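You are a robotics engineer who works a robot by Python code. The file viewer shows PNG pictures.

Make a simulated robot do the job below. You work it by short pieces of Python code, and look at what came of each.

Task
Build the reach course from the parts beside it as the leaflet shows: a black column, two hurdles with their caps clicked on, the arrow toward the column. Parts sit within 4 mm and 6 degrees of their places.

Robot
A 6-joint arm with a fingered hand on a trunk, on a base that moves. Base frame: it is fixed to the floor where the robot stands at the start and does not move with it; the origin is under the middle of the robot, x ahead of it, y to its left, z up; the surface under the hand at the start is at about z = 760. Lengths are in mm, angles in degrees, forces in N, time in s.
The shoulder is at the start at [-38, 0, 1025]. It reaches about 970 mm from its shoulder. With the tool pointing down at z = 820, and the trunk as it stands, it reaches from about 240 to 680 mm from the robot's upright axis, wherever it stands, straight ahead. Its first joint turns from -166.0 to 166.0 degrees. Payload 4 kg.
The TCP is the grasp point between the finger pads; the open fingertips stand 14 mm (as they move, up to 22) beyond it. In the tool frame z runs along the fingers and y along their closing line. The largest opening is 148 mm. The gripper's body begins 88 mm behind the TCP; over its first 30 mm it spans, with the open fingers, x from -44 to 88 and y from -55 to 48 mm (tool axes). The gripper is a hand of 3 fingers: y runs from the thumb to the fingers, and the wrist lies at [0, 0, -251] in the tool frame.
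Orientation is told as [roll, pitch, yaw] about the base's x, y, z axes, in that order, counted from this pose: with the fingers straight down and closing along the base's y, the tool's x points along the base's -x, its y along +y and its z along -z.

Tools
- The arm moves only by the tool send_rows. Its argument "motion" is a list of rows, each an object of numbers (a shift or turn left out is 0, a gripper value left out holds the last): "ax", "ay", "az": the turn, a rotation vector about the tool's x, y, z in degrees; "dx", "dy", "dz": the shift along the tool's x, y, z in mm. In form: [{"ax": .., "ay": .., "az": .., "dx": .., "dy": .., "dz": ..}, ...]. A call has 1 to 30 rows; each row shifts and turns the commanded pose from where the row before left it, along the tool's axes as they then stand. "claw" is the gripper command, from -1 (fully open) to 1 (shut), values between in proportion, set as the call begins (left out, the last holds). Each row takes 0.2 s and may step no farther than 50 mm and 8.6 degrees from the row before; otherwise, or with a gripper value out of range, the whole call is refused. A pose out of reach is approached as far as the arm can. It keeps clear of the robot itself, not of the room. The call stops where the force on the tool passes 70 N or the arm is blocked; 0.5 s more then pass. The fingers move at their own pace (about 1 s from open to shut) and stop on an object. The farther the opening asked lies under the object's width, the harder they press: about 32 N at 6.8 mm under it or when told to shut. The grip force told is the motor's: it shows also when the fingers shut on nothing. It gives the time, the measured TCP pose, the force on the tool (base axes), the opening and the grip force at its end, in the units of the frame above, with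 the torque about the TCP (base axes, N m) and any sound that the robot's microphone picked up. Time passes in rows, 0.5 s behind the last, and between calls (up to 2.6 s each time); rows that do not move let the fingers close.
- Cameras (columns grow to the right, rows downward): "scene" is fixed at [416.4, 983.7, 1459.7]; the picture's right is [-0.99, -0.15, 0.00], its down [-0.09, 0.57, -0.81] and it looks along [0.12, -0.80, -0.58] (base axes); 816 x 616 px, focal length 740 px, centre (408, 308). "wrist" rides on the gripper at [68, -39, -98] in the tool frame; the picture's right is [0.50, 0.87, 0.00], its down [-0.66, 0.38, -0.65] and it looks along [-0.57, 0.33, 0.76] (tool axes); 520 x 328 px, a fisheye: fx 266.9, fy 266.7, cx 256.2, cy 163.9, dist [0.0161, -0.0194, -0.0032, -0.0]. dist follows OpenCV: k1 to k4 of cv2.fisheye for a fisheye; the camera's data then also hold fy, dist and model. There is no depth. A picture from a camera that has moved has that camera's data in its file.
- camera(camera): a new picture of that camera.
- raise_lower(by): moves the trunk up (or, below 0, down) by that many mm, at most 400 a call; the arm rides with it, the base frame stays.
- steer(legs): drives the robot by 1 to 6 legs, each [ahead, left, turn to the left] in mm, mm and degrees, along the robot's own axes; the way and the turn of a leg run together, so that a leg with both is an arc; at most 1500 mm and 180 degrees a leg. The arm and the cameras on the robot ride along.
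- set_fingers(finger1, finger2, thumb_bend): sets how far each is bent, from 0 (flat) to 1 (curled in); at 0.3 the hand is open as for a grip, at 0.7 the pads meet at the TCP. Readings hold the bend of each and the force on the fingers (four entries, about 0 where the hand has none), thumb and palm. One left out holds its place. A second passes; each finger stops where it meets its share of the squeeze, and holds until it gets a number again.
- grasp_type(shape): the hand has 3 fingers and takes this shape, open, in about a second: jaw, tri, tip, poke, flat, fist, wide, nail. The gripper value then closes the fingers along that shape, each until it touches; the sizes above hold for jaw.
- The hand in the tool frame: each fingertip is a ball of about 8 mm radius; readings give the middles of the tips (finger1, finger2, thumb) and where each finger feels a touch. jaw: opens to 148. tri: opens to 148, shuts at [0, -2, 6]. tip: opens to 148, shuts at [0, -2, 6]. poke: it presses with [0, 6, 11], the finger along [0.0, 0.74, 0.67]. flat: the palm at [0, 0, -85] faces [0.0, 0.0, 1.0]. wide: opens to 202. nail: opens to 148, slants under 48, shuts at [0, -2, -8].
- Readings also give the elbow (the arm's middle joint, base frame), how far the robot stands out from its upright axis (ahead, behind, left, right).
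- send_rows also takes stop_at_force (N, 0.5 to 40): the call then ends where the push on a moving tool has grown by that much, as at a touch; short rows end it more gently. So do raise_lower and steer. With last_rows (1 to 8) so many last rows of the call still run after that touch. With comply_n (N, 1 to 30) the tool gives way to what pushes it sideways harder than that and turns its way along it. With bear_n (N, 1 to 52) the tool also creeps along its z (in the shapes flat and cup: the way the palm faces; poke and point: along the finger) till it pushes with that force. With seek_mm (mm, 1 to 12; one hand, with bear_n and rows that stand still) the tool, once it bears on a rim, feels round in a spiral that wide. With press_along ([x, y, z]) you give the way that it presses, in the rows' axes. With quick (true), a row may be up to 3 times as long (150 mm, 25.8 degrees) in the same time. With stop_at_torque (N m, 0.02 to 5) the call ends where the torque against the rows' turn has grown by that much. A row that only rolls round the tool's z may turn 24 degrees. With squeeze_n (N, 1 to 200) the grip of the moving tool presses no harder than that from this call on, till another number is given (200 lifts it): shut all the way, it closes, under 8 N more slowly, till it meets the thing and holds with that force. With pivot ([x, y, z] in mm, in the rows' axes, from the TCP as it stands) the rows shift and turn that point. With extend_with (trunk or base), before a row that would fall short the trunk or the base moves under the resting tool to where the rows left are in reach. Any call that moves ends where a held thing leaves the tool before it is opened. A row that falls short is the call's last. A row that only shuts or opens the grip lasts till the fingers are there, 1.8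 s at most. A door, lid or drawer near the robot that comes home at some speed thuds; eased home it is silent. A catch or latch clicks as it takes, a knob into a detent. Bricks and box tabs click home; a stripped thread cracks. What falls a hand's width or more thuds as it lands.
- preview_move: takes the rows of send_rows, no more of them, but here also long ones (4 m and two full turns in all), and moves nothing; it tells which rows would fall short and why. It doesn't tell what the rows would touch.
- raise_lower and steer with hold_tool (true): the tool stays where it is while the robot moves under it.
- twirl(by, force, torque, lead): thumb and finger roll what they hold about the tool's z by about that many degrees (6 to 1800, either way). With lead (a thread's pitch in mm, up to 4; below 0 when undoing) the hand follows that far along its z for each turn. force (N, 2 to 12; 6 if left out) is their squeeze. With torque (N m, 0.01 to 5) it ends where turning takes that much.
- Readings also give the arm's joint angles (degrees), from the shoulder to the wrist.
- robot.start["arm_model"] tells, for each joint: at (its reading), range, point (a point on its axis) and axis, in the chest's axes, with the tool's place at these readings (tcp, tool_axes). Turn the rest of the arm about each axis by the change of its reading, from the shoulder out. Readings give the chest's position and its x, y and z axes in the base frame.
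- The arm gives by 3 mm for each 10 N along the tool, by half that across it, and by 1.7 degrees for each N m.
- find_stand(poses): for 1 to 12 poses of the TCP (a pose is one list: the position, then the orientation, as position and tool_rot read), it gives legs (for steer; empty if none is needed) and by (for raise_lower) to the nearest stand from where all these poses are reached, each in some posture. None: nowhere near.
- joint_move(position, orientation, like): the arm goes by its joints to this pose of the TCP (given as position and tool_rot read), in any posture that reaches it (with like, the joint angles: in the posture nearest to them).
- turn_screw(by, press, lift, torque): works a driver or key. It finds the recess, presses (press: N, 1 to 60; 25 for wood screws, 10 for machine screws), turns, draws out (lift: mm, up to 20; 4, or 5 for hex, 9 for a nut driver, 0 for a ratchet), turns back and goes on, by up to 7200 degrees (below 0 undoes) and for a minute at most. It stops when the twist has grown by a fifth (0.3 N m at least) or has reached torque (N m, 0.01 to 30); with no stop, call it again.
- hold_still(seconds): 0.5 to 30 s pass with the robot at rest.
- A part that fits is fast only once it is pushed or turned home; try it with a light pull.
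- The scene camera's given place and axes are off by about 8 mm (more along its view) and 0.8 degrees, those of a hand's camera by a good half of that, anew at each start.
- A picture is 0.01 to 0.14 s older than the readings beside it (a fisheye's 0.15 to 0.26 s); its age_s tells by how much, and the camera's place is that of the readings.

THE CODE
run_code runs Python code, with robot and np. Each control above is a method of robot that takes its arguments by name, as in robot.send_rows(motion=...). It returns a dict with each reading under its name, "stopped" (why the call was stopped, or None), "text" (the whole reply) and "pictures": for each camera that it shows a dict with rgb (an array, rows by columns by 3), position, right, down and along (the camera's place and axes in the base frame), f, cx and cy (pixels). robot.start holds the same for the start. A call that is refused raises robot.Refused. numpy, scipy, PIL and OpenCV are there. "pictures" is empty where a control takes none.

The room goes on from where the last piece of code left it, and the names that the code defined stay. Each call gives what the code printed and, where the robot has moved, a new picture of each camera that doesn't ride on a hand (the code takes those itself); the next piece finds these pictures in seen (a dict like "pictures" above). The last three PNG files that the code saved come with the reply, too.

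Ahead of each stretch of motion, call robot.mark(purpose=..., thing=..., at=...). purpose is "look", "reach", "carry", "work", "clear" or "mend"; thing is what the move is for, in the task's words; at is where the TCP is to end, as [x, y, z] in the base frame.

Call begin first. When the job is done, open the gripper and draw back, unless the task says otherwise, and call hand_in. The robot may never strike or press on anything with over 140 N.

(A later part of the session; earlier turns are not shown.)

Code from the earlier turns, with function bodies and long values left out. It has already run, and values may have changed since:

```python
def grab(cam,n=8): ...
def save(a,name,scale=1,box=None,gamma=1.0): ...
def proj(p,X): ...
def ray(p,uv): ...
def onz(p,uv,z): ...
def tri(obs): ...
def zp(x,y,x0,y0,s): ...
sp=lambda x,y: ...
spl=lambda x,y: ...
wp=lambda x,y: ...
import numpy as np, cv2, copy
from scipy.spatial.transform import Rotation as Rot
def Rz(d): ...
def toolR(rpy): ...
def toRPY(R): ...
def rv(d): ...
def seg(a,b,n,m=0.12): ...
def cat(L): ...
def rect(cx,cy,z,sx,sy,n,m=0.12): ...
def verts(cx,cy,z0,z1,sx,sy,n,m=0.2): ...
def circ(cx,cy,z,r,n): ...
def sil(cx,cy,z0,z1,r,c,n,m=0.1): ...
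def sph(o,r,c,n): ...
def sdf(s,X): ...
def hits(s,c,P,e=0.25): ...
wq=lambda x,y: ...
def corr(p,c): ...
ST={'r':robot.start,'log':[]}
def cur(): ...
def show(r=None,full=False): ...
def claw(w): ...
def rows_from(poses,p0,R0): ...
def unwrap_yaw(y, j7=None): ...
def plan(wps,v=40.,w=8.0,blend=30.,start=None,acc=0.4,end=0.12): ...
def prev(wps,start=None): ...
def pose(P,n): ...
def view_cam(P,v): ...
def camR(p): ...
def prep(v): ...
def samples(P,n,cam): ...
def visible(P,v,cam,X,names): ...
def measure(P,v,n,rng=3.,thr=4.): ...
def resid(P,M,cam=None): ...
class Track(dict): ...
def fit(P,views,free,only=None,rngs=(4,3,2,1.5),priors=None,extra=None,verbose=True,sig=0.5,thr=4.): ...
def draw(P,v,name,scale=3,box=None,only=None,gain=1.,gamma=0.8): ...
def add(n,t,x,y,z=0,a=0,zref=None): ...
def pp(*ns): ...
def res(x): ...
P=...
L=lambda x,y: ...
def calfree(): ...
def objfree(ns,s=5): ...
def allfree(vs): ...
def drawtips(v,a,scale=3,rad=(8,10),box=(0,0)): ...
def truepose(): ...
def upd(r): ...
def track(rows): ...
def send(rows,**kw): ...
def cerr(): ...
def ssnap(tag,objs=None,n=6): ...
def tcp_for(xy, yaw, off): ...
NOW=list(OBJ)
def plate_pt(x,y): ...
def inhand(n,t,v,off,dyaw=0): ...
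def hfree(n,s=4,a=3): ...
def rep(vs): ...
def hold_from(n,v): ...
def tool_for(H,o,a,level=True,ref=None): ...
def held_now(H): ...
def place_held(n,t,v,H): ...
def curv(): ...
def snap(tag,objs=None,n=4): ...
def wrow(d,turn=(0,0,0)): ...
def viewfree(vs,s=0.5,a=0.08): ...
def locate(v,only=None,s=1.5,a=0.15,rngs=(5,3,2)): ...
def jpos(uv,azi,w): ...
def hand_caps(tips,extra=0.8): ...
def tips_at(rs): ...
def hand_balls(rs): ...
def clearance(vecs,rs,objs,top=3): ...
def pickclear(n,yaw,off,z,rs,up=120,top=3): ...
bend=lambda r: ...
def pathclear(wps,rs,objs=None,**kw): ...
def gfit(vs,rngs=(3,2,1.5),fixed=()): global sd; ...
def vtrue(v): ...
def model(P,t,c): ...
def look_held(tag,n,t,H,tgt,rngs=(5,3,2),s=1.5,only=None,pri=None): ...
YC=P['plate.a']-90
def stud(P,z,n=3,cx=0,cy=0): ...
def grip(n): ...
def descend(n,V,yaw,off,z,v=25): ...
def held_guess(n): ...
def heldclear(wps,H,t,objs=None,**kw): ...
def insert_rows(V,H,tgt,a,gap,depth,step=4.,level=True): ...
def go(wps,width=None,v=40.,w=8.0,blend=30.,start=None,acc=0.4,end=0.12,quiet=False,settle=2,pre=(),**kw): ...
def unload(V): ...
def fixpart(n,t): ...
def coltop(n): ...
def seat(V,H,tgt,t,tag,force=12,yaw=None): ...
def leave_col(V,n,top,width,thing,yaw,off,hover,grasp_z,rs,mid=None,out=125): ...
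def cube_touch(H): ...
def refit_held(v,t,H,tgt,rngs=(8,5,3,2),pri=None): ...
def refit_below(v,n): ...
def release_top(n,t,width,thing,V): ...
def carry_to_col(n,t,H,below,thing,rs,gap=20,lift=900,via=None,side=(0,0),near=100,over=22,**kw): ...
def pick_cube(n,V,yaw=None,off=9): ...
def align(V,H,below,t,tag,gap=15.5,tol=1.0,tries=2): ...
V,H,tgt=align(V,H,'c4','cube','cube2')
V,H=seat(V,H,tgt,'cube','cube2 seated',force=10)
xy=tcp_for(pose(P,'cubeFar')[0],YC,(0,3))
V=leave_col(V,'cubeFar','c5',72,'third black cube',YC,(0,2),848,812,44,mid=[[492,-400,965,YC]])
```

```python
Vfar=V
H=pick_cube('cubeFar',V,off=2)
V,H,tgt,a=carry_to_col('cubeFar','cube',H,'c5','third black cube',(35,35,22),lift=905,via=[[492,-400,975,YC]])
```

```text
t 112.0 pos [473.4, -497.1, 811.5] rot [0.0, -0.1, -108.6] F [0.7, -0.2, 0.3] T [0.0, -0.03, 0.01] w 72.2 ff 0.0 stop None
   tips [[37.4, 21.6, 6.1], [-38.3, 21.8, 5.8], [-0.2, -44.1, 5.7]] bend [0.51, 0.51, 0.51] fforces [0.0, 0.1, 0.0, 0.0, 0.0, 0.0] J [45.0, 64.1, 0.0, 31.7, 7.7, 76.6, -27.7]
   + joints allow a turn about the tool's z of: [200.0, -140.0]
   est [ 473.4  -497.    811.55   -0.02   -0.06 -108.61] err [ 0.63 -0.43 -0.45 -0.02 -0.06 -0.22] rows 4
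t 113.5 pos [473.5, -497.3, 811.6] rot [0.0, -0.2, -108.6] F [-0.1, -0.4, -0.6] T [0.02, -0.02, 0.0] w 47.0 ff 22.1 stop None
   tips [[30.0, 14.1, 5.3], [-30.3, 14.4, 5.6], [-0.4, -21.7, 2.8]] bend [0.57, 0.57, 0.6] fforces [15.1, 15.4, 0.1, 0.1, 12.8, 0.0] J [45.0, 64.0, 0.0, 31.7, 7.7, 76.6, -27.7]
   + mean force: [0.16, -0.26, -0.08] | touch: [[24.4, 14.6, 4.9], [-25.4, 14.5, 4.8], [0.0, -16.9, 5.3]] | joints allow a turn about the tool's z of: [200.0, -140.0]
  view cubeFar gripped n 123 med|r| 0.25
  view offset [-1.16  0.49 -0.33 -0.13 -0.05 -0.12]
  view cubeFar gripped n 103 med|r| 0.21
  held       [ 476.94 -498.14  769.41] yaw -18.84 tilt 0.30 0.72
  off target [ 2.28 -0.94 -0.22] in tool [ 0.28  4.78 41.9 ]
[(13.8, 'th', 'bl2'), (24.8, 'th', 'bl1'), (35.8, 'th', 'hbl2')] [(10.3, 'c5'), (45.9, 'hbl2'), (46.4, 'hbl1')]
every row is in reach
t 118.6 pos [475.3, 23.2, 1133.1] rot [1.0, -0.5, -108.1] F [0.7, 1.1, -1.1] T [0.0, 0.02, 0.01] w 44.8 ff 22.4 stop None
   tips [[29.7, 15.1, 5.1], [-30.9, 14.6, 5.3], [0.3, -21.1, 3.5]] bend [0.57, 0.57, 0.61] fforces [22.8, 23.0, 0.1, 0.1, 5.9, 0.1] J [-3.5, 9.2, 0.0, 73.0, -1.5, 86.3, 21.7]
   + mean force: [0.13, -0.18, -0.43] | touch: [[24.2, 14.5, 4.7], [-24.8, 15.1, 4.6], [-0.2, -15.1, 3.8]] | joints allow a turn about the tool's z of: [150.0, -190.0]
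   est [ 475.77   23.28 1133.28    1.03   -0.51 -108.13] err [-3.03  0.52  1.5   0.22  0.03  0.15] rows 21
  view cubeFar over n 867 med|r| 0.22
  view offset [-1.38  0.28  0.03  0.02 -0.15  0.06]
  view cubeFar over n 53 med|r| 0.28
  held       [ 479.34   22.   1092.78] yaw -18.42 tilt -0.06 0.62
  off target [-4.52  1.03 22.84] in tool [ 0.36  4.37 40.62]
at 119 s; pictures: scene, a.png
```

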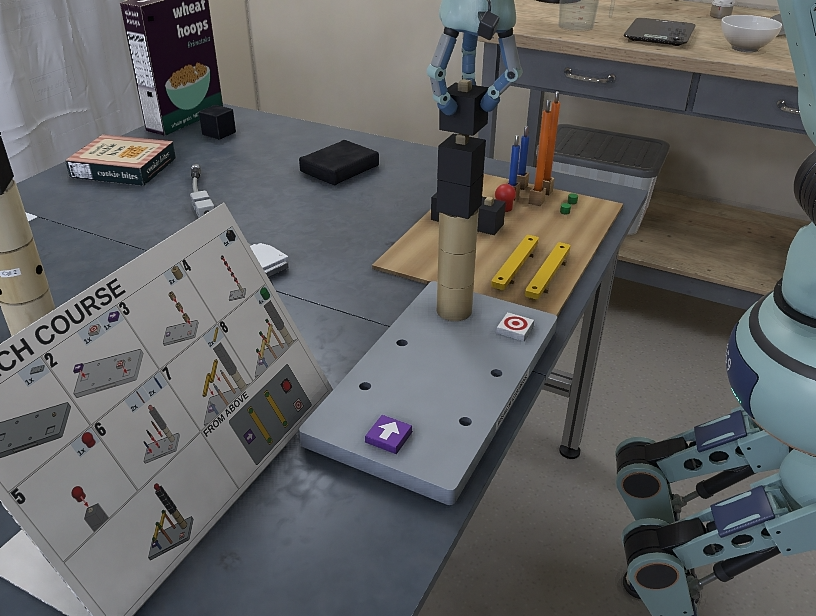

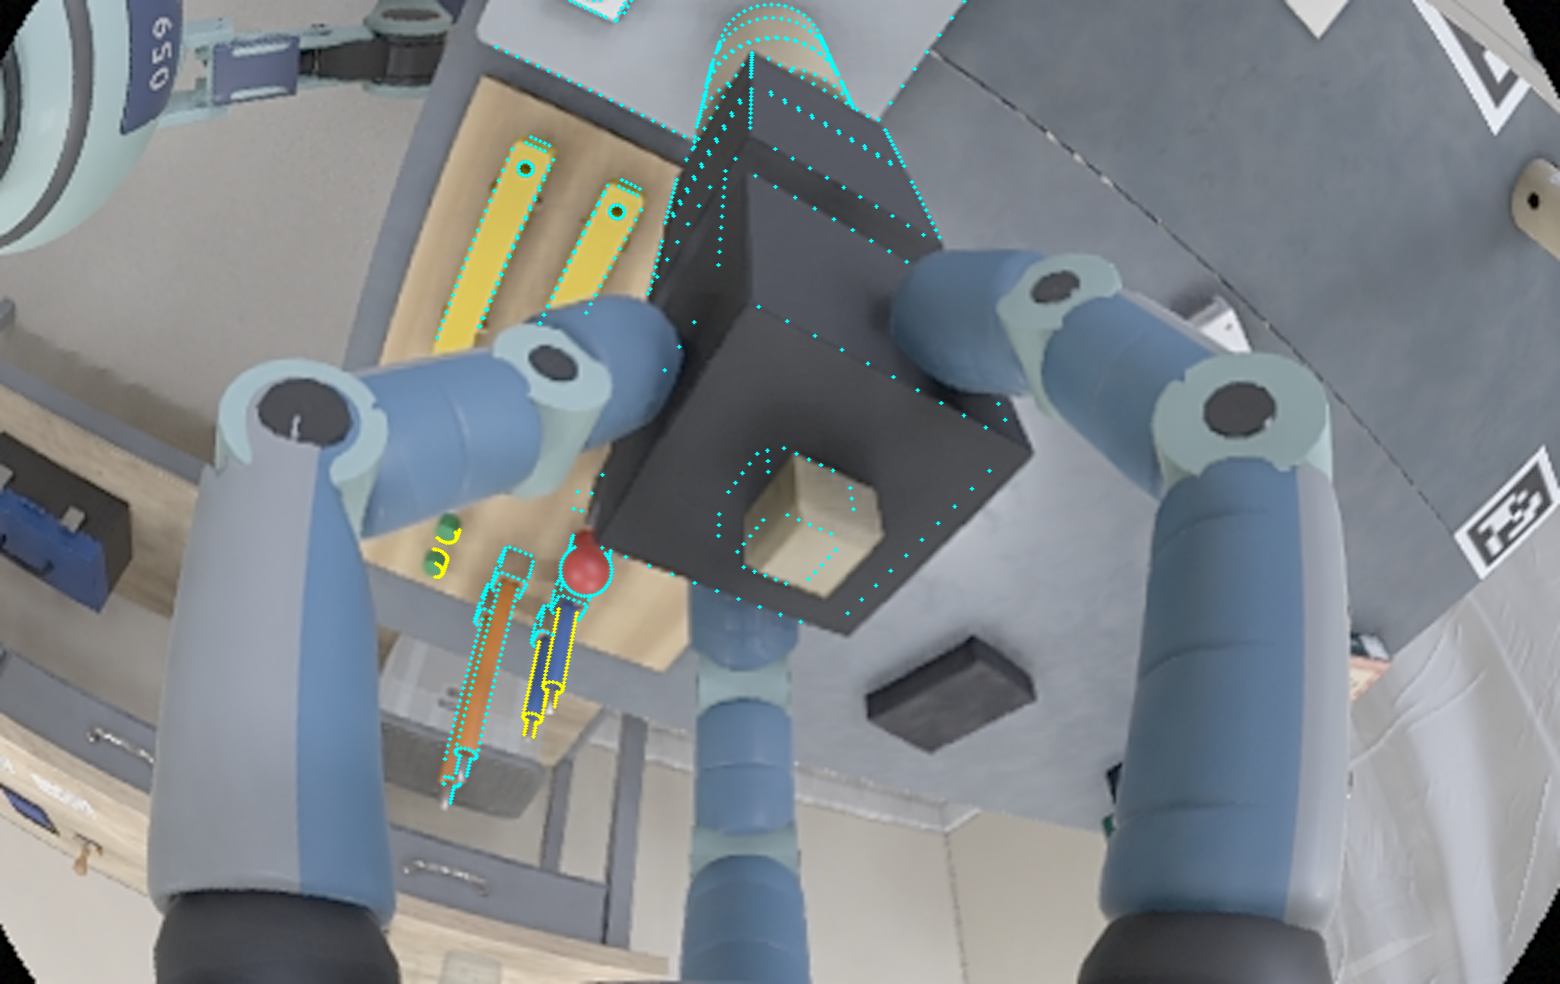

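```python
def cube_init(H):
    t=ST['r']['touch']; p=H[0].copy(); p[0]=(t[0][0]+t[1][0])/2; p[1]=t[2][1]+25-1.5
    return p,Rot.from_euler('x',[ -2.5],degrees=True).as_matrix()[0]@np.round(H[1])
Hs=cube_init(H); print(Hs[1], H[1])
H=refit_held(V,'cube',(Hs[0],H[1]),tgt); draw(P,V,'a.png',5,(150,0,400,240),gamma=0.55)
```

```text
[[ 0.    1.    0.  ]
 [ 1.    0.   -0.04]
 [-0.04  0.   -1.  ]] [[-0.01  1.   -0.01]
 [ 1.    0.01  0.03]
 [ 0.03 -0.01 -1.  ]]
  view cubeFar over n 100 med|r| 0.27
  view cubeFar over n 888 med|r| 0.22
  view offset [-1.37  0.26  0.01  0.02 -0.15  0.06]
  view cubeFar over n 100 med|r| 0.26
  held       [ 482.99   20.7  1092.6 ] yaw -18.84 tilt -0.02 1.40
  off target [-0.88 -0.27 22.66] in tool [ 0.27  8.22 40.86]
at 119 s; pictures: a.png
```

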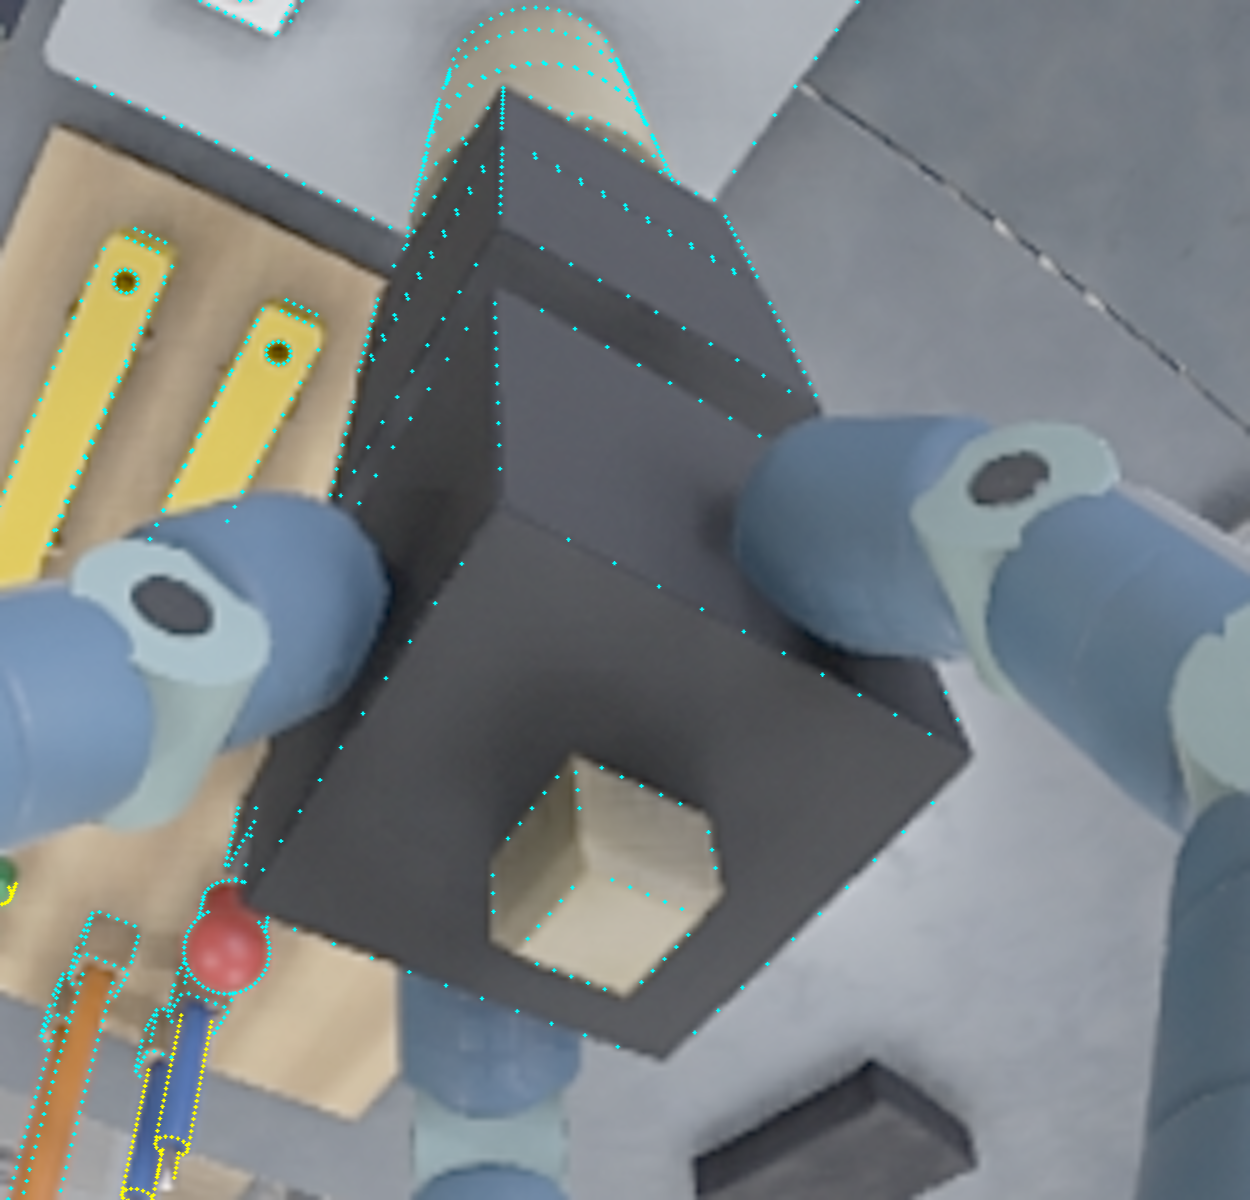

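```python
def align(V,H,below,t,tag,gap=15.5,tol=1.0,tries=2):
    for i in range(tries+1):
        refit_below(V,below); tgt=coltop(below); e=pose(P,'held')[0]-tgt; tl=np.hypot(P['held.rx'],P['held.ry']); print('  offset',e,tl)
        if (np.hypot(*e[:2])<tol and tl<1.1) or i==tries: break
        g=max(min(gap+1.5,e[2]-1.5),14.2)
        r=go([tool_for(H,tgt+[0,0,g],P['plate.a'])],v=6,w=2,acc=1,end=1,start=vtrue(V),quiet=True)
        V,H=look_held(tag+' al%d'%i,'held',t,H,tgt); V['skip']=()
    assert np.hypot(*e[:2])<1.4
    return V,H,tgt
V,H,tgt=align(V,H,'c5','cube','cube3')
V,H=seat(V,H,tgt,'cube','cube3 seated',force=10)
```

```text
c5 moved [-0.13  0.27  0.  ]
  offset [-0.75 -0.54 22.66] 1.4024261705911334
  view cube3 al0 n 872 med|r| 0.22
  view offset [-1.22 -0.32 -0.04 -0.09 -0.21  0.08]
  view cube3 al0 n 101 med|r| 0.23
  held       [ 483.87   21.5  1087.59] yaw -18.16 tilt -0.03 0.21
  off target [ 0.14  0.26 17.65] in tool [ 0.37  8.23 40.85]
   c5 moved [-0.03  0.06  0.  ]
  offset [ 0.16  0.19 17.65] 0.21544344679568736
t 121.5 pos [474.7, 23.0, 1110.8] rot [2.7, 0.0, -107.6] F [0.4, 0.3, 3.0] T [0.02, -0.03, -0.01] w 44.8 ff 21.5 stop stopped in row 6: the force on the tool changed by as much as was asked; the commanded pose now lies on the row's line, as far along as the tool got
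   tips [[29.4, 15.0, 5.1], [-30.9, 14.6, 5.3], [0.7, -21.6, 4.6]] bend [0.57, 0.57, 0.61] fforces [24.8, 24.6, 0.1, 0.0, 4.2, 0.1] J [-3.7, 7.7, 0.0, 78.9, -1.9, 80.1, 21.5]
   + touch: [[25.2, 14.6, 5.0], [-25.0, 14.6, 5.0], [-0.2, -16.1, 4.2]] | joints allow a turn about the tool's z of: [150.0, -190.0] | stopped in row 6: the force on the tool changed by as much as was asked; the commanded pose now lies on the row's line, as far along as the tool got
  view cube3 seated n 890 med|r| 0.24
  view offset [-0.08  0.08 -0.   -0.17 -0.21  0.07]
  view cube3 seated n 103 med|r| 0.25
  held       [ 483.74   20.58 1070.83] yaw -18.33 tilt 0.03 0.24
  off target [ 0.03 -0.73  0.88] in tool [ 0.05  7.68 40.55]
at 121 s; pictures: scene, a.png
```

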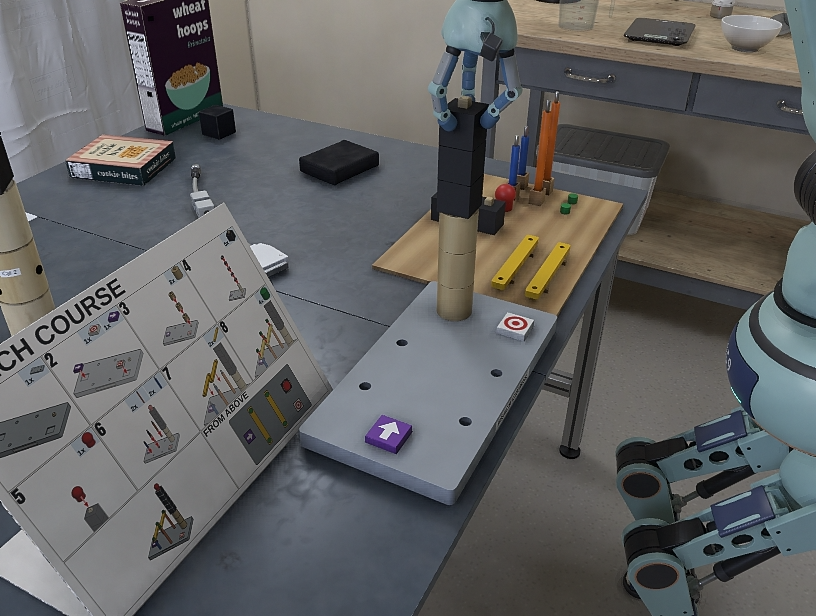

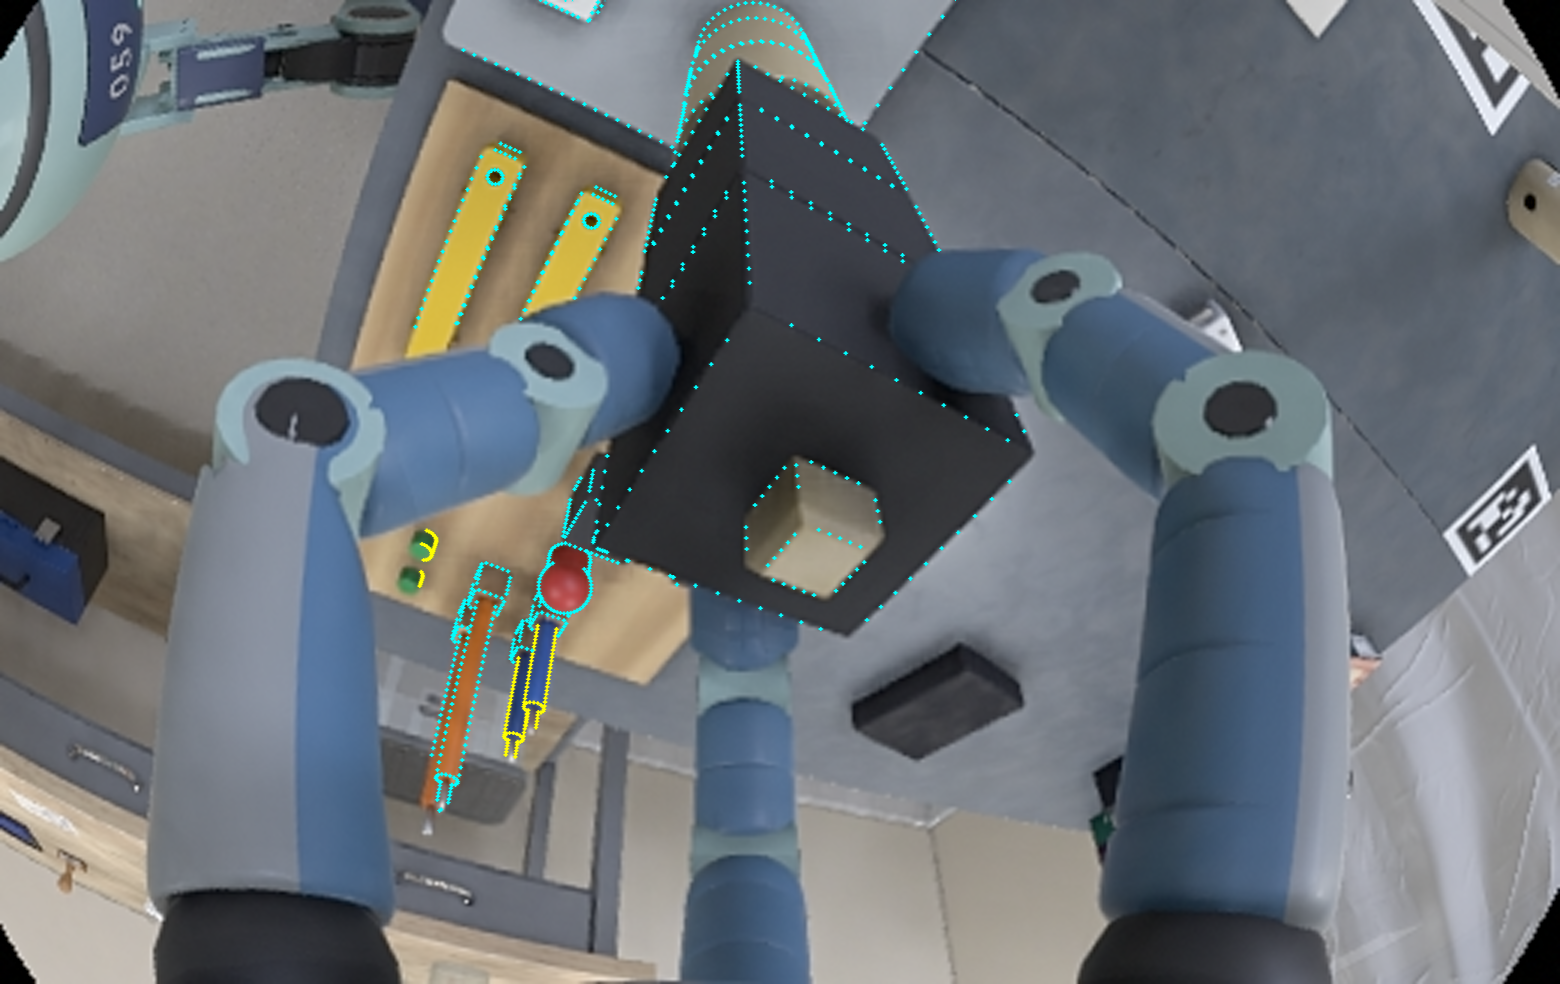

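```python
V=release_top('c6','cube',75,'third black cube',V)
V=leave_col(V,'cubeMid','c6',None,'fourth black cube',YC,(0,5),848,812,45.5)
```

```text
t 122.6 pos [474.6, 22.4, 1110.1] rot [2.4, -0.4, -107.6] F [-1.1, 0.2, -0.4] T [0.01, 0.05, -0.03] w 75.5 ff 0.0 stop None
   tips [[42.3, 22.0, 6.5], [-40.6, 22.8, 5.5], [0.0, -45.0, 5.4]] bend [0.49, 0.49, 0.5] fforces [0.0, 0.1, 0.0, 0.0, 0.1, 0.1] J [-3.7, 8.1, 0.0, 78.5, -1.9, 80.6, 21.5]
   + mean force: [0.24, -0.09, 1.3] | joints allow a turn about the tool's z of: [150.0, -190.0]
  view c6 released n 1098 med|r| 0.22
  view offset [-1.18  0.68 -0.06 -0.08 -0.12  0.05]
  view c6 released n 120 med|r| 0.21
  c6         [ 483.68   20.7  1070.85] yaw -18.23 tilt 0.10 0.23
   top [ 483.85   20.56 1120.25] off axis [ 0.17 -0.51]
[(4.6, 'f1', 'c6'), (17.3, 'f2', 'cubeMid'), (33.5, 'f1', 'c5')]
t 126.7 pos [444.3, -298.5, 849.0] rot [-0.3, 0.2, -108.5] F [0.3, -0.1, 0.5] T [0.01, -0.01, -0.01] w 75.4 ff 0.0 stop None
   tips [[39.2, 22.7, 6.3], [-40.6, 22.8, 5.5], [0.0, -45.0, 5.4]] bend [0.49, 0.5, 0.5] fforces [0.1, 0.1, 0.0, 0.0, 0.1, 0.0] J [32.9, 31.7, 0.0, 87.2, 7.5, 52.4, -18.5]
   + mean force: [-0.15, 0.47, 0.31] | joints allow a turn about the tool's z of: [190.0, -150.0]
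   est [ 444.88 -297.99  849.32   -0.31    0.16 -108.51] err [-1.11  0.36  1.32 -0.31  0.16 -0.12] rows 17
  view above cubeMid n 526 med|r| 0.20
  view offset [ 0.22  0.16 -1.51 -0.05 -0.17 -0.03]
  view above cubeMid n 120 med|r| 0.23
  cubeMid    [ 450.77 -299.95  769.63] yaw -18.64 tilt 0.00 0.00
at 127 s; pictures: scene, b.png, a.png
```

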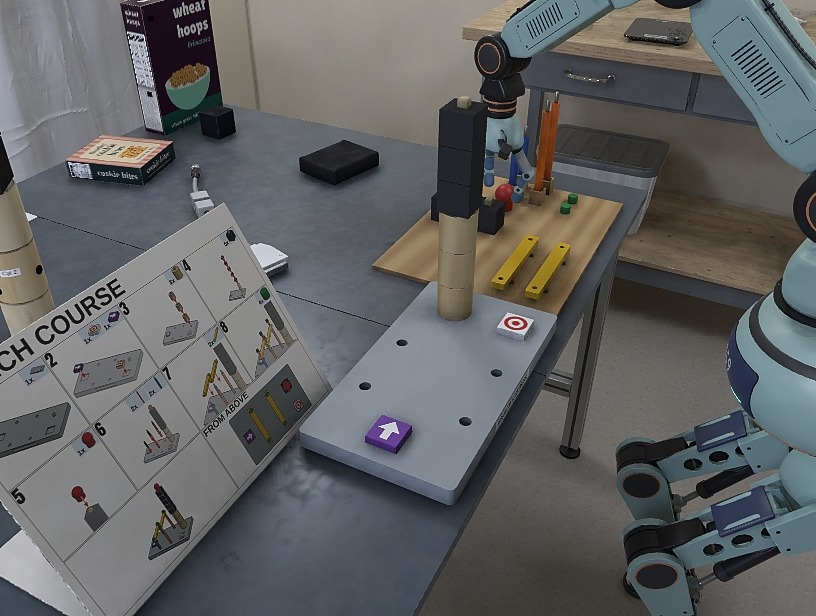

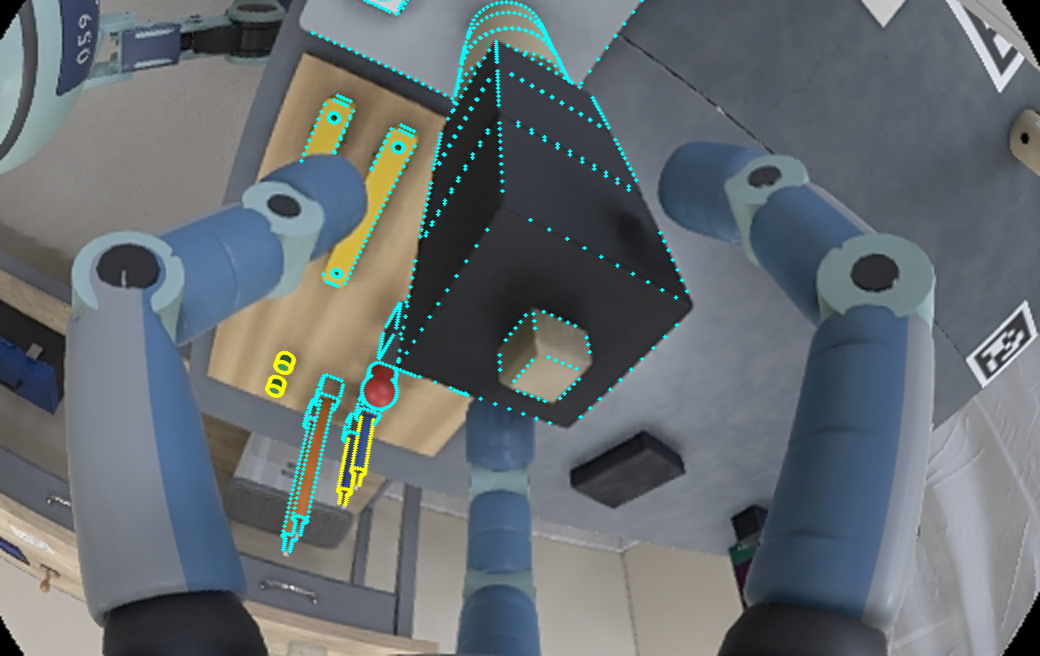

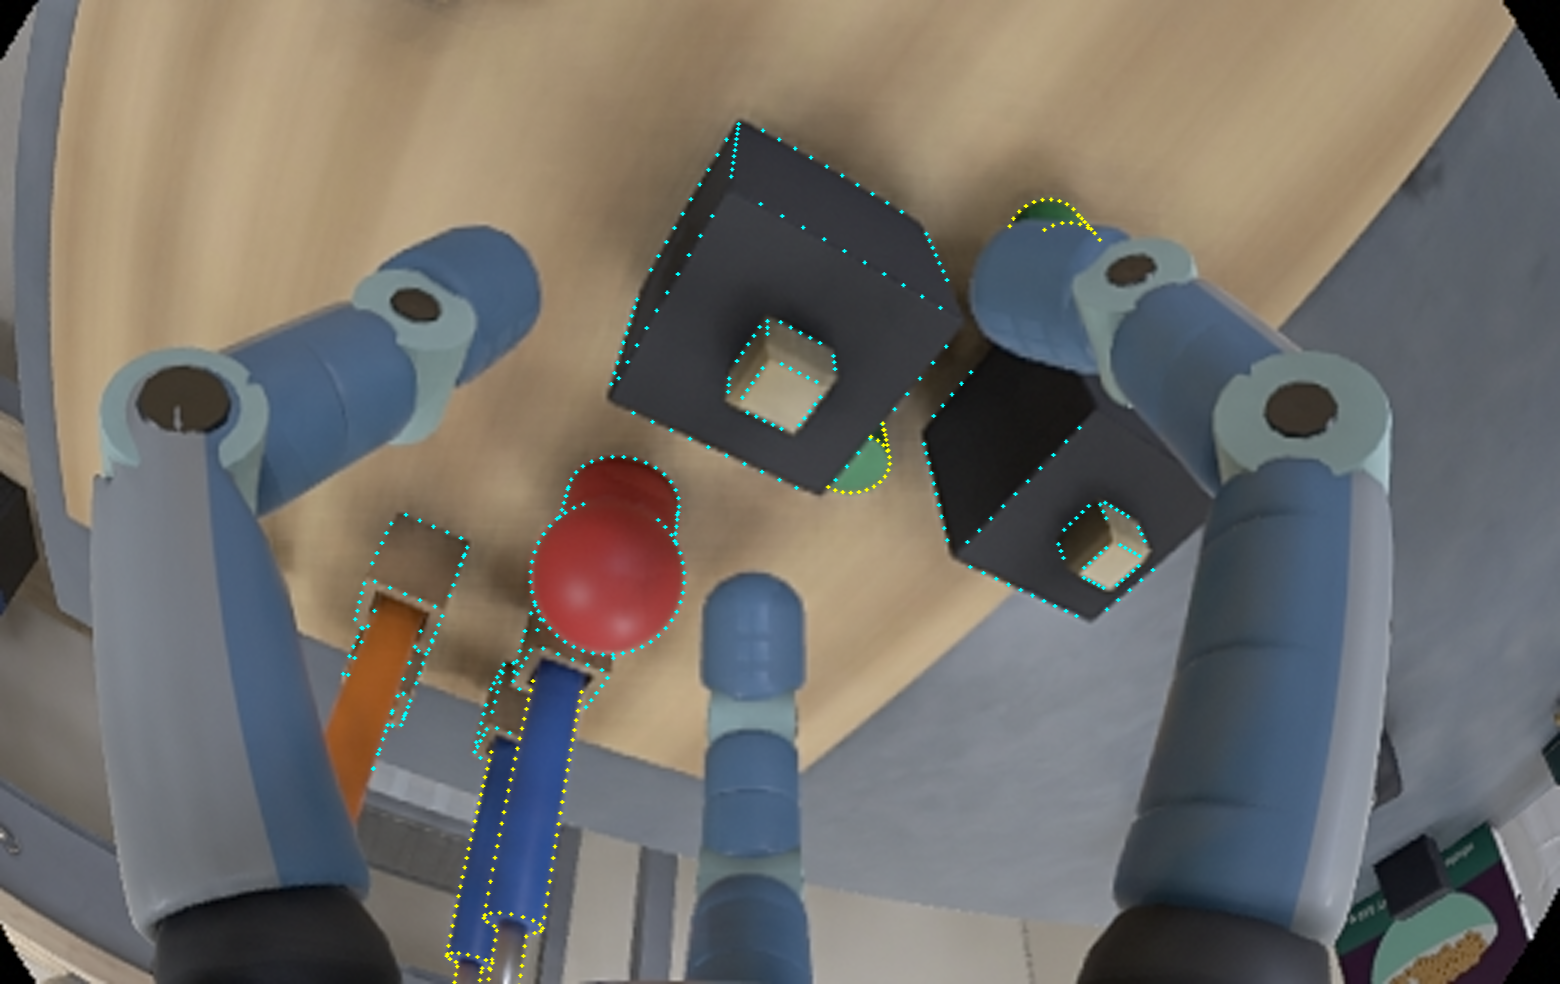

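```python
Vmid=V
def pick_cube(n,V,yaw=None,off=5):
    descend(n,V,YC if yaw is None else yaw,(0,off),812); H=held_guess(n)
    r=grip(22); NOW.remove(n); t=r['touch']
    return np.array([(t[0][0]+t[1][0])/2,t[2][1]+25-0.5,H[0][2]-1.7]),Rot.from_euler('x',3.0,degrees=True).as_matrix()@np.round(H[1])
_lh=look_held
def look_held(tag,n,t,H,tgt,**kw):
    if t=='cube' and 'over' in tag:
        tc=ST['r']['touch']; H=(np.array([(tc[0][0]+tc[1][0])/2,tc[2][1]+25-1.5,H[0][2]]),H[1])
    return _lh(tag,n,t,H,tgt,**kw)
print('last hold',H[1])
H=pick_cube('cubeMid',V); print(H)
```

```text
last hold [[-0.01  1.   -0.  ]
 [ 1.    0.01  0.06]
 [ 0.06 -0.   -1.  ]]
t 127.9 pos [446.0, -298.4, 812.2] rot [0.0, -0.2, -108.5] F [-0.5, 0.3, 1.3] T [-0.02, 0.01, -0.03] w 75.4 ff 0.0 stop None
   tips [[39.2, 22.7, 6.3], [-40.6, 22.8, 5.5], [0.0, -45.0, 5.4]] bend [0.49, 0.5, 0.5] fforces [0.0, 0.0, 0.0, 0.0, 0.0, 0.0] J [32.4, 34.8, 0.0, 88.3, 7.4, 47.9, -18.4]
   + joints allow a turn about the tool's z of: [190.0, -150.0]
   est [ 446.04 -298.48  812.6    -0.     -0.23 -108.51] err [ 0.02 -0.11  0.6  -0.   -0.23 -0.12] rows 4
t 130.2 pos [445.9, -298.5, 812.2] rot [0.0, -0.2, -108.5] F [-1.1, -0.2, -0.6] T [-0.03, 0.01, 0.04] w 43.9 ff 21.9 stop None
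   tips [[30.9, 14.3, 5.1], [-28.7, 12.3, 4.3], [0.3, -18.8, 3.2]] bend [0.56, 0.58, 0.62] fforces [18.1, 18.3, 0.1, 0.0, 12.7, 0.0] J [32.4, 34.8, 0.0, 88.3, 7.5, 47.9, -18.4]
   + mean force: [-0.02, -0.09, 0.03] | touch: [[26.0, 14.4, 5.5], [-24.3, 12.2, 3.8], [-0.3, -13.3, 2.9]] | joints allow a turn about the tool's z of: [190.0, -150.0]
(array([ 0.85, 11.2 , 41.27]), array([[ 0.  ,  1.  ,  0.  ],
       [ 1.  ,  0.  ,  0.05],
       [ 0.05,  0.  , -1.  ]]))
at 130 s; pictures: scene
```

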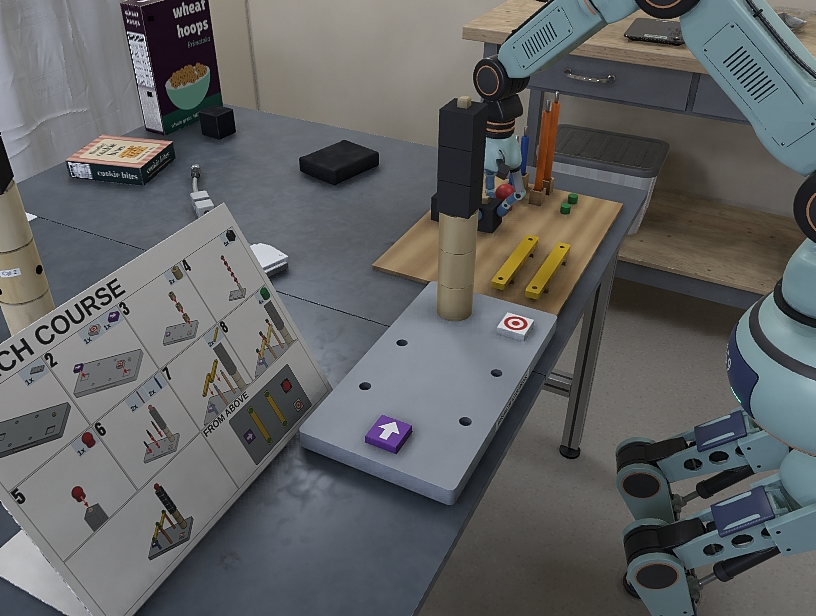

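```python
V,H,tgt,a=carry_to_col('cubeMid','cube',H,'c6','fourth black cube',(35,35,22),lift=905)
```

```text
[(25.8, 'f2', 'cap3'), (26.6, 'f2', 'knob'), (32.2, 'f1', 'cap4')] [(6.0, 'cap3'), (10.3, 'c6'), (15.3, 'cap4')]
every row is in reach
t 134.4 pos [472.8, 22.9, 1183.3] rot [3.1, 0.1, -108.0] F [-0.3, -0.3, -0.5] T [0.01, 0.0, 0.01] w 42.9 ff 22.6 stop None
   tips [[31.6, 15.7, 5.3], [-28.2, 14.3, 5.5], [-0.3, -17.8, 3.1]] bend [0.56, 0.58, 0.62] fforces [24.5, 24.4, 0.0, 0.1, 2.7, 0.0] J [-3.7, 8.0, 0.0, 66.4, -1.8, 91.8, 21.7]
   + mean force: [0.34, 0.1, -0.69] | touch: [[26.7, 15.9, 4.4], [-23.0, 14.8, 5.3], [-0.2, -11.3, 3.3]] | joints allow a turn about the tool's z of: [150.0, -190.0]
   est [ 472.85   23.12 1183.3     3.12    0.09 -108.04] err [ 1.94 -0.84  2.42  0.12  0.09  0.35] rows 18
  view cubeMid over n 887 med|r| 0.21
  view offset [-1.59  0.22  0.23 -0.02 -0.17 -0.01]
  view cubeMid over n 104 med|r| 0.24
  held       [ 484.17   21.03 1143.09] yaw -17.12 tilt 0.45 1.04
  off target [ 0.32  0.47 22.84] in tool [ 1.71 10.65 41.12]
at 134 s; pictures: scene, a.png
```

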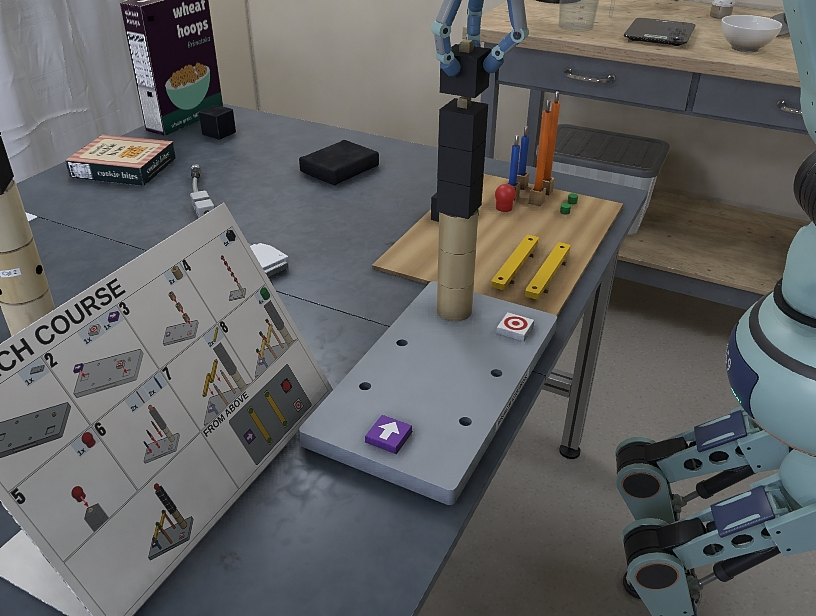

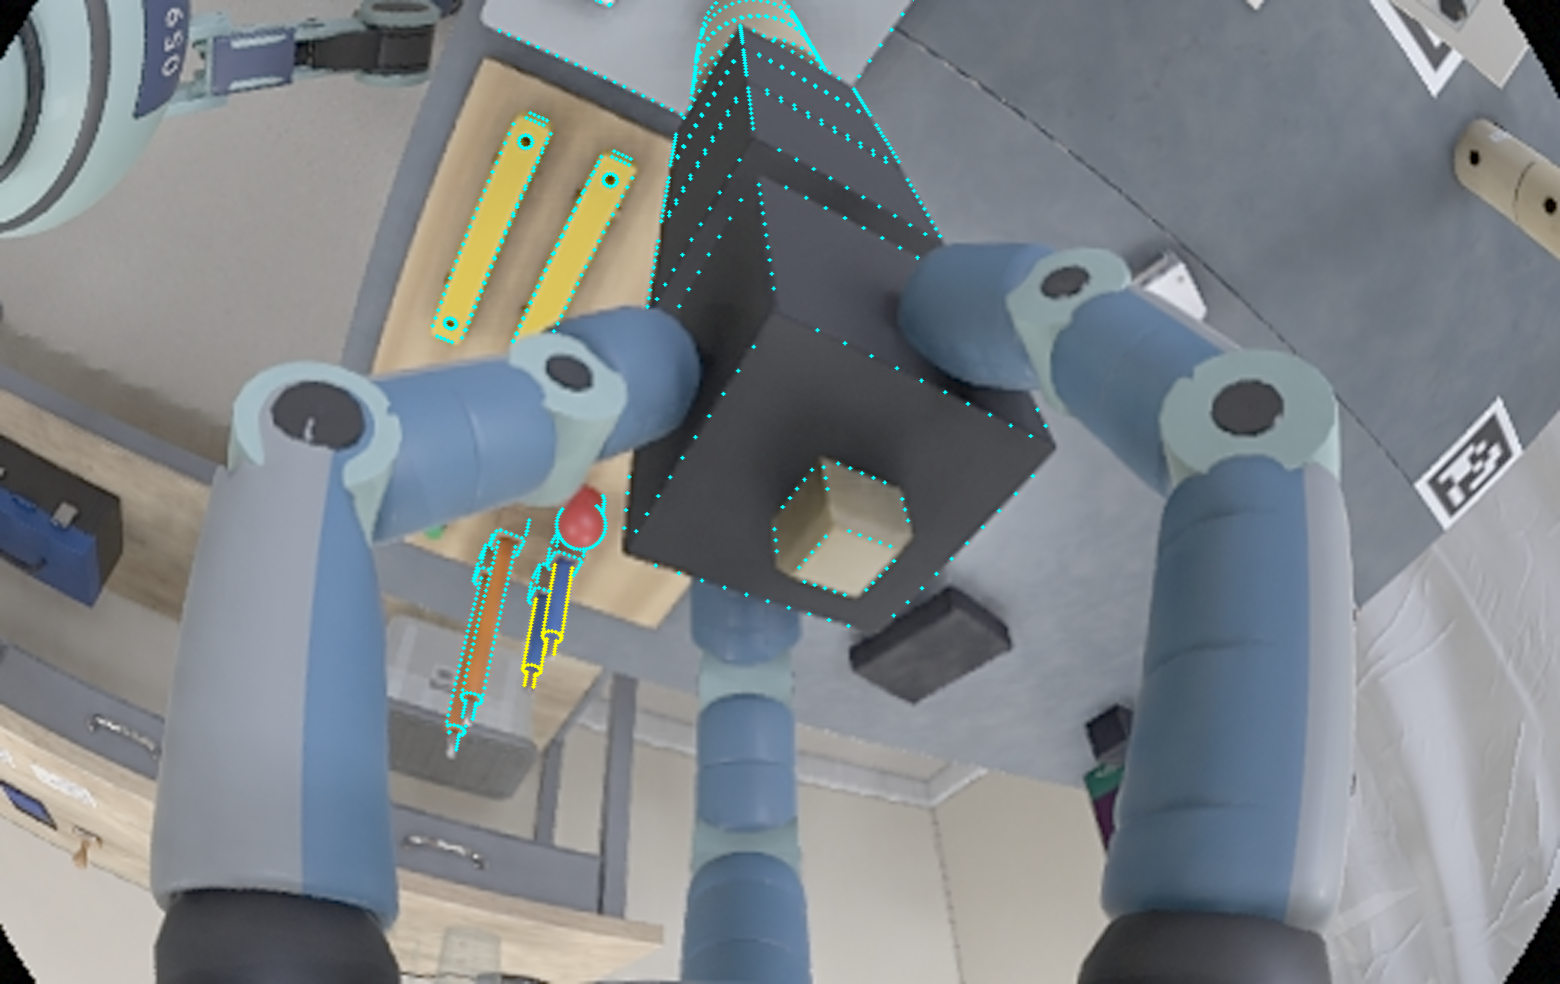

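```python
V,H,tgt=align(V,H,'c6','cube','cube4')
V,H=seat(V,H,tgt,'cube','cube4 seated',force=10)
```

```text
c6 moved [-0.01  0.11  0.  ]
  offset [ 0.33  0.36 22.84] 1.1308990713534082
  view cube4 al0 n 874 med|r| 0.22
  view offset [-2.83  0.32  0.2  -0.03 -0.13  0.08]
  view cube4 al0 n 101 med|r| 0.22
  held       [ 482.73   20.17 1136.22] yaw -18.48 tilt 0.09 -0.40
  off target [-1.1  -0.5  15.97] in tool [ 1.73 10.76 41.08]
   c6 moved [-0.02  0.09  0.  ]
  offset [-1.09 -0.59 15.97] 0.4133077315318944
  view cube4 al1 n 891 med|r| 0.22
  view offset [-0.89  0.16  0.18 -0.05 -0.15  0.06]
  view cube4 al1 n 100 med|r| 0.22
  held       [ 484.18   21.28 1134.53] yaw -18.53 tilt -0.11 -0.05
  off target [ 0.36  0.53 14.28] in tool [ 1.73 10.8  41.11]
   c6 moved [0.03 0.03 0.  ]
  offset [ 0.34  0.49 14.28] 0.121792477239047
t 138.2 pos [473.1, 23.1, 1161.1] rot [3.8, -0.4, -109.4] F [0.0, -0.1, 2.9] T [0.0, 0.01, 0.03] w 42.8 ff 22.1 stop stopped in row 6: the force on the tool changed by as much as was asked; the commanded pose now lies on the row's line, as far along as the tool got
   tips [[31.6, 15.7, 5.3], [-28.2, 14.3, 5.5], [-0.3, -17.8, 3.1]] bend [0.56, 0.58, 0.62] fforces [24.7, 24.6, 0.0, 0.0, 2.4, 0.1] J [-4.3, 7.0, 0.0, 71.7, -2.7, 87.2, 23.6]
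   + touch: [[25.5, 15.8, 5.3], [-24.8, 13.3, 4.7], [0.4, -12.5, 3.4]] | joints allow a turn about the tool's z of: [140.0, -190.0] | stopped in row 6: the force on the tool changed by as much as was asked; the commanded pose now lies on the row's line, as far along as the tool got
  view cube4 seated n 875 med|r| 0.24
  view offset [-2.57  0.59  0.17 -0.04 -0.18  0.1 ]
  view cube4 seated n 100 med|r| 0.21
  held       [ 483.41   20.48 1120.93] yaw -18.69 tilt 0.04 0.47
  off target [-0.43 -0.3   0.68] in tool [ 1.53 10.4  40.81]
at 138 s; pictures: scene, a.png
```

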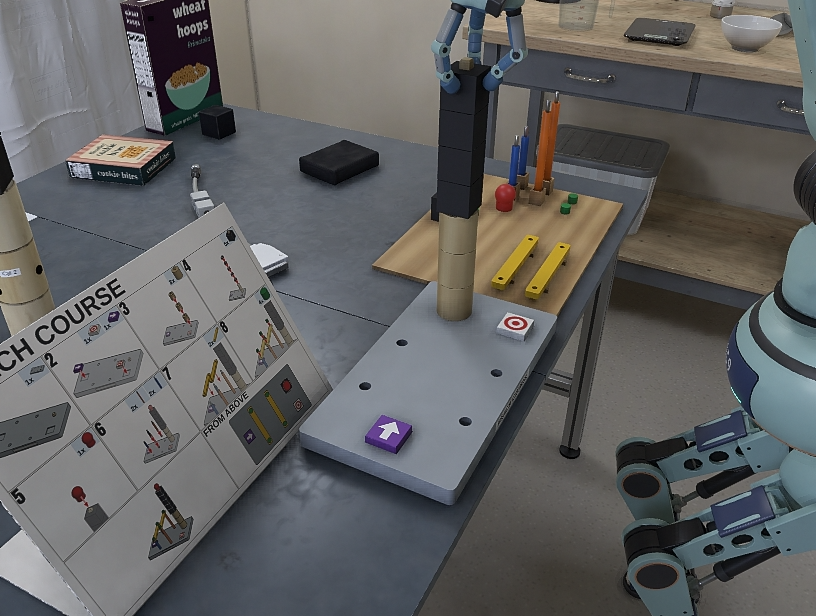

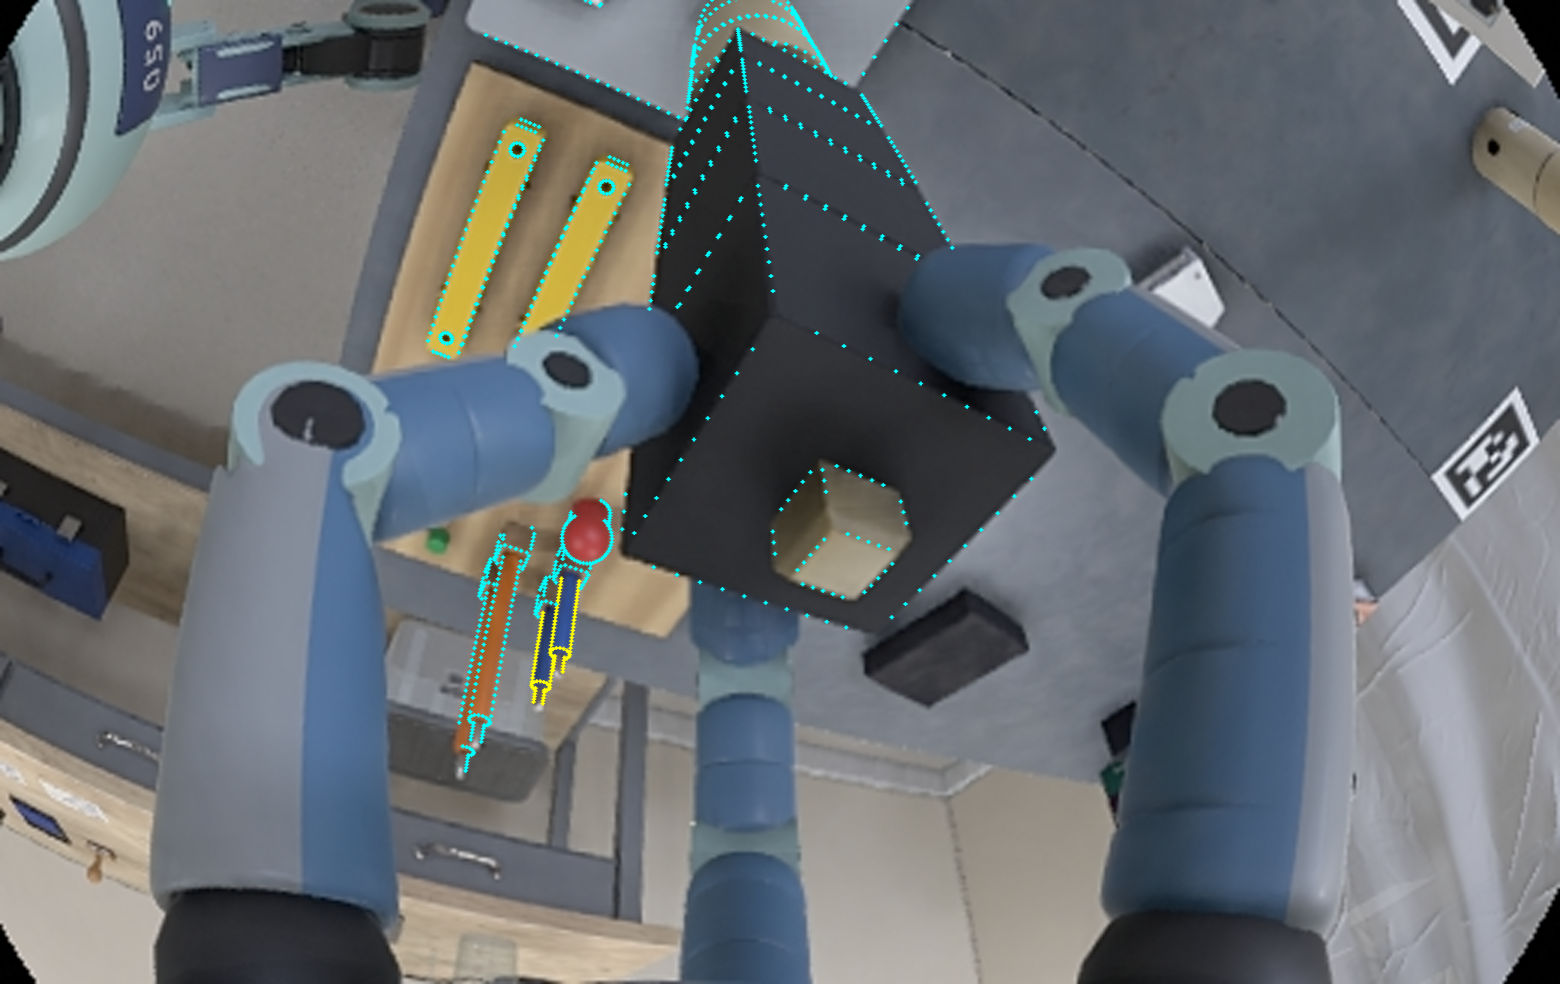

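```python
V=release_top('c7','cube',75,'fourth black cube',V)
V=leave_col(V,'cubeBack','c7',None,'fifth black cube',YC,(0,5),848,812,45.5)
```

```text
t 139.5 pos [472.2, 23.8, 1160.8] rot [3.7, -0.5, -109.4] F [-0.7, 0.1, 1.1] T [0.02, 0.0, 0.0] w 75.4 ff 0.0 stop None
   tips [[40.9, 23.8, 5.5], [-38.8, 22.1, 5.6], [-0.3, -44.9, 5.7]] bend [0.49, 0.5, 0.5] fforces [0.1, 0.0, 0.0, 0.0, 0.0, 0.0] J [-4.3, 7.1, 0.0, 71.7, -2.7, 87.2, 23.6]
   + mean force: [0.13, 0.06, 0.96] | joints allow a turn about the tool's z of: [140.0, -190.0]
  view c7 released n 1076 med|r| 0.22
  view offset [-1.   -0.09 -0.55 -0.07 -0.19  0.04]
  view c7 released n 111 med|r| 0.23
  c7         [ 483.36   20.54 1120.87] yaw -18.64 tilt 0.12 0.32
   top [ 483.59   20.35 1170.27] off axis [-0.09 -0.72]
[(3.6, 'f1', 'c7'), (17.3, 'f2', 'cubeBack'), (33.6, 'f1', 'c6')]
t 144.0 pos [525.5, -323.9, 847.5] rot [-0.2, 0.0, -108.2] F [0.2, 0.3, -0.1] T [0.01, -0.02, 0.02] w 75.4 ff 0.0 stop None
   tips [[40.9, 23.8, 5.5], [-38.4, 23.6, 6.1], [-0.3, -44.9, 5.7]] bend [0.5, 0.5, 0.5] fforces [0.1, 0.1, 0.0, 0.1, 0.1, 0.1] J [31.0, 44.2, 0.0, 62.7, 6.1, 64.0, -15.0]
   + mean force: [0.46, 0.19, -0.26] | joints allow a turn about the tool's z of: [180.0, -150.0]
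   est [ 525.22 -324.24  847.08   -0.17   -0.02 -108.23] err [-1.43  1.03 -0.92 -0.17 -0.02  0.17] rows 19
  view above cubeBack n 380 med|r| 0.20
  view offset [-0.17 -0.56 -0.56 -0.02 -0.1  -0.12]
  view above cubeBack n 123 med|r| 0.21
  cubeBack   [ 531.37 -326.79  769.63] yaw -18.69 tilt 0.00 0.00
at 144 s; pictures: scene, b.png, a.png
```

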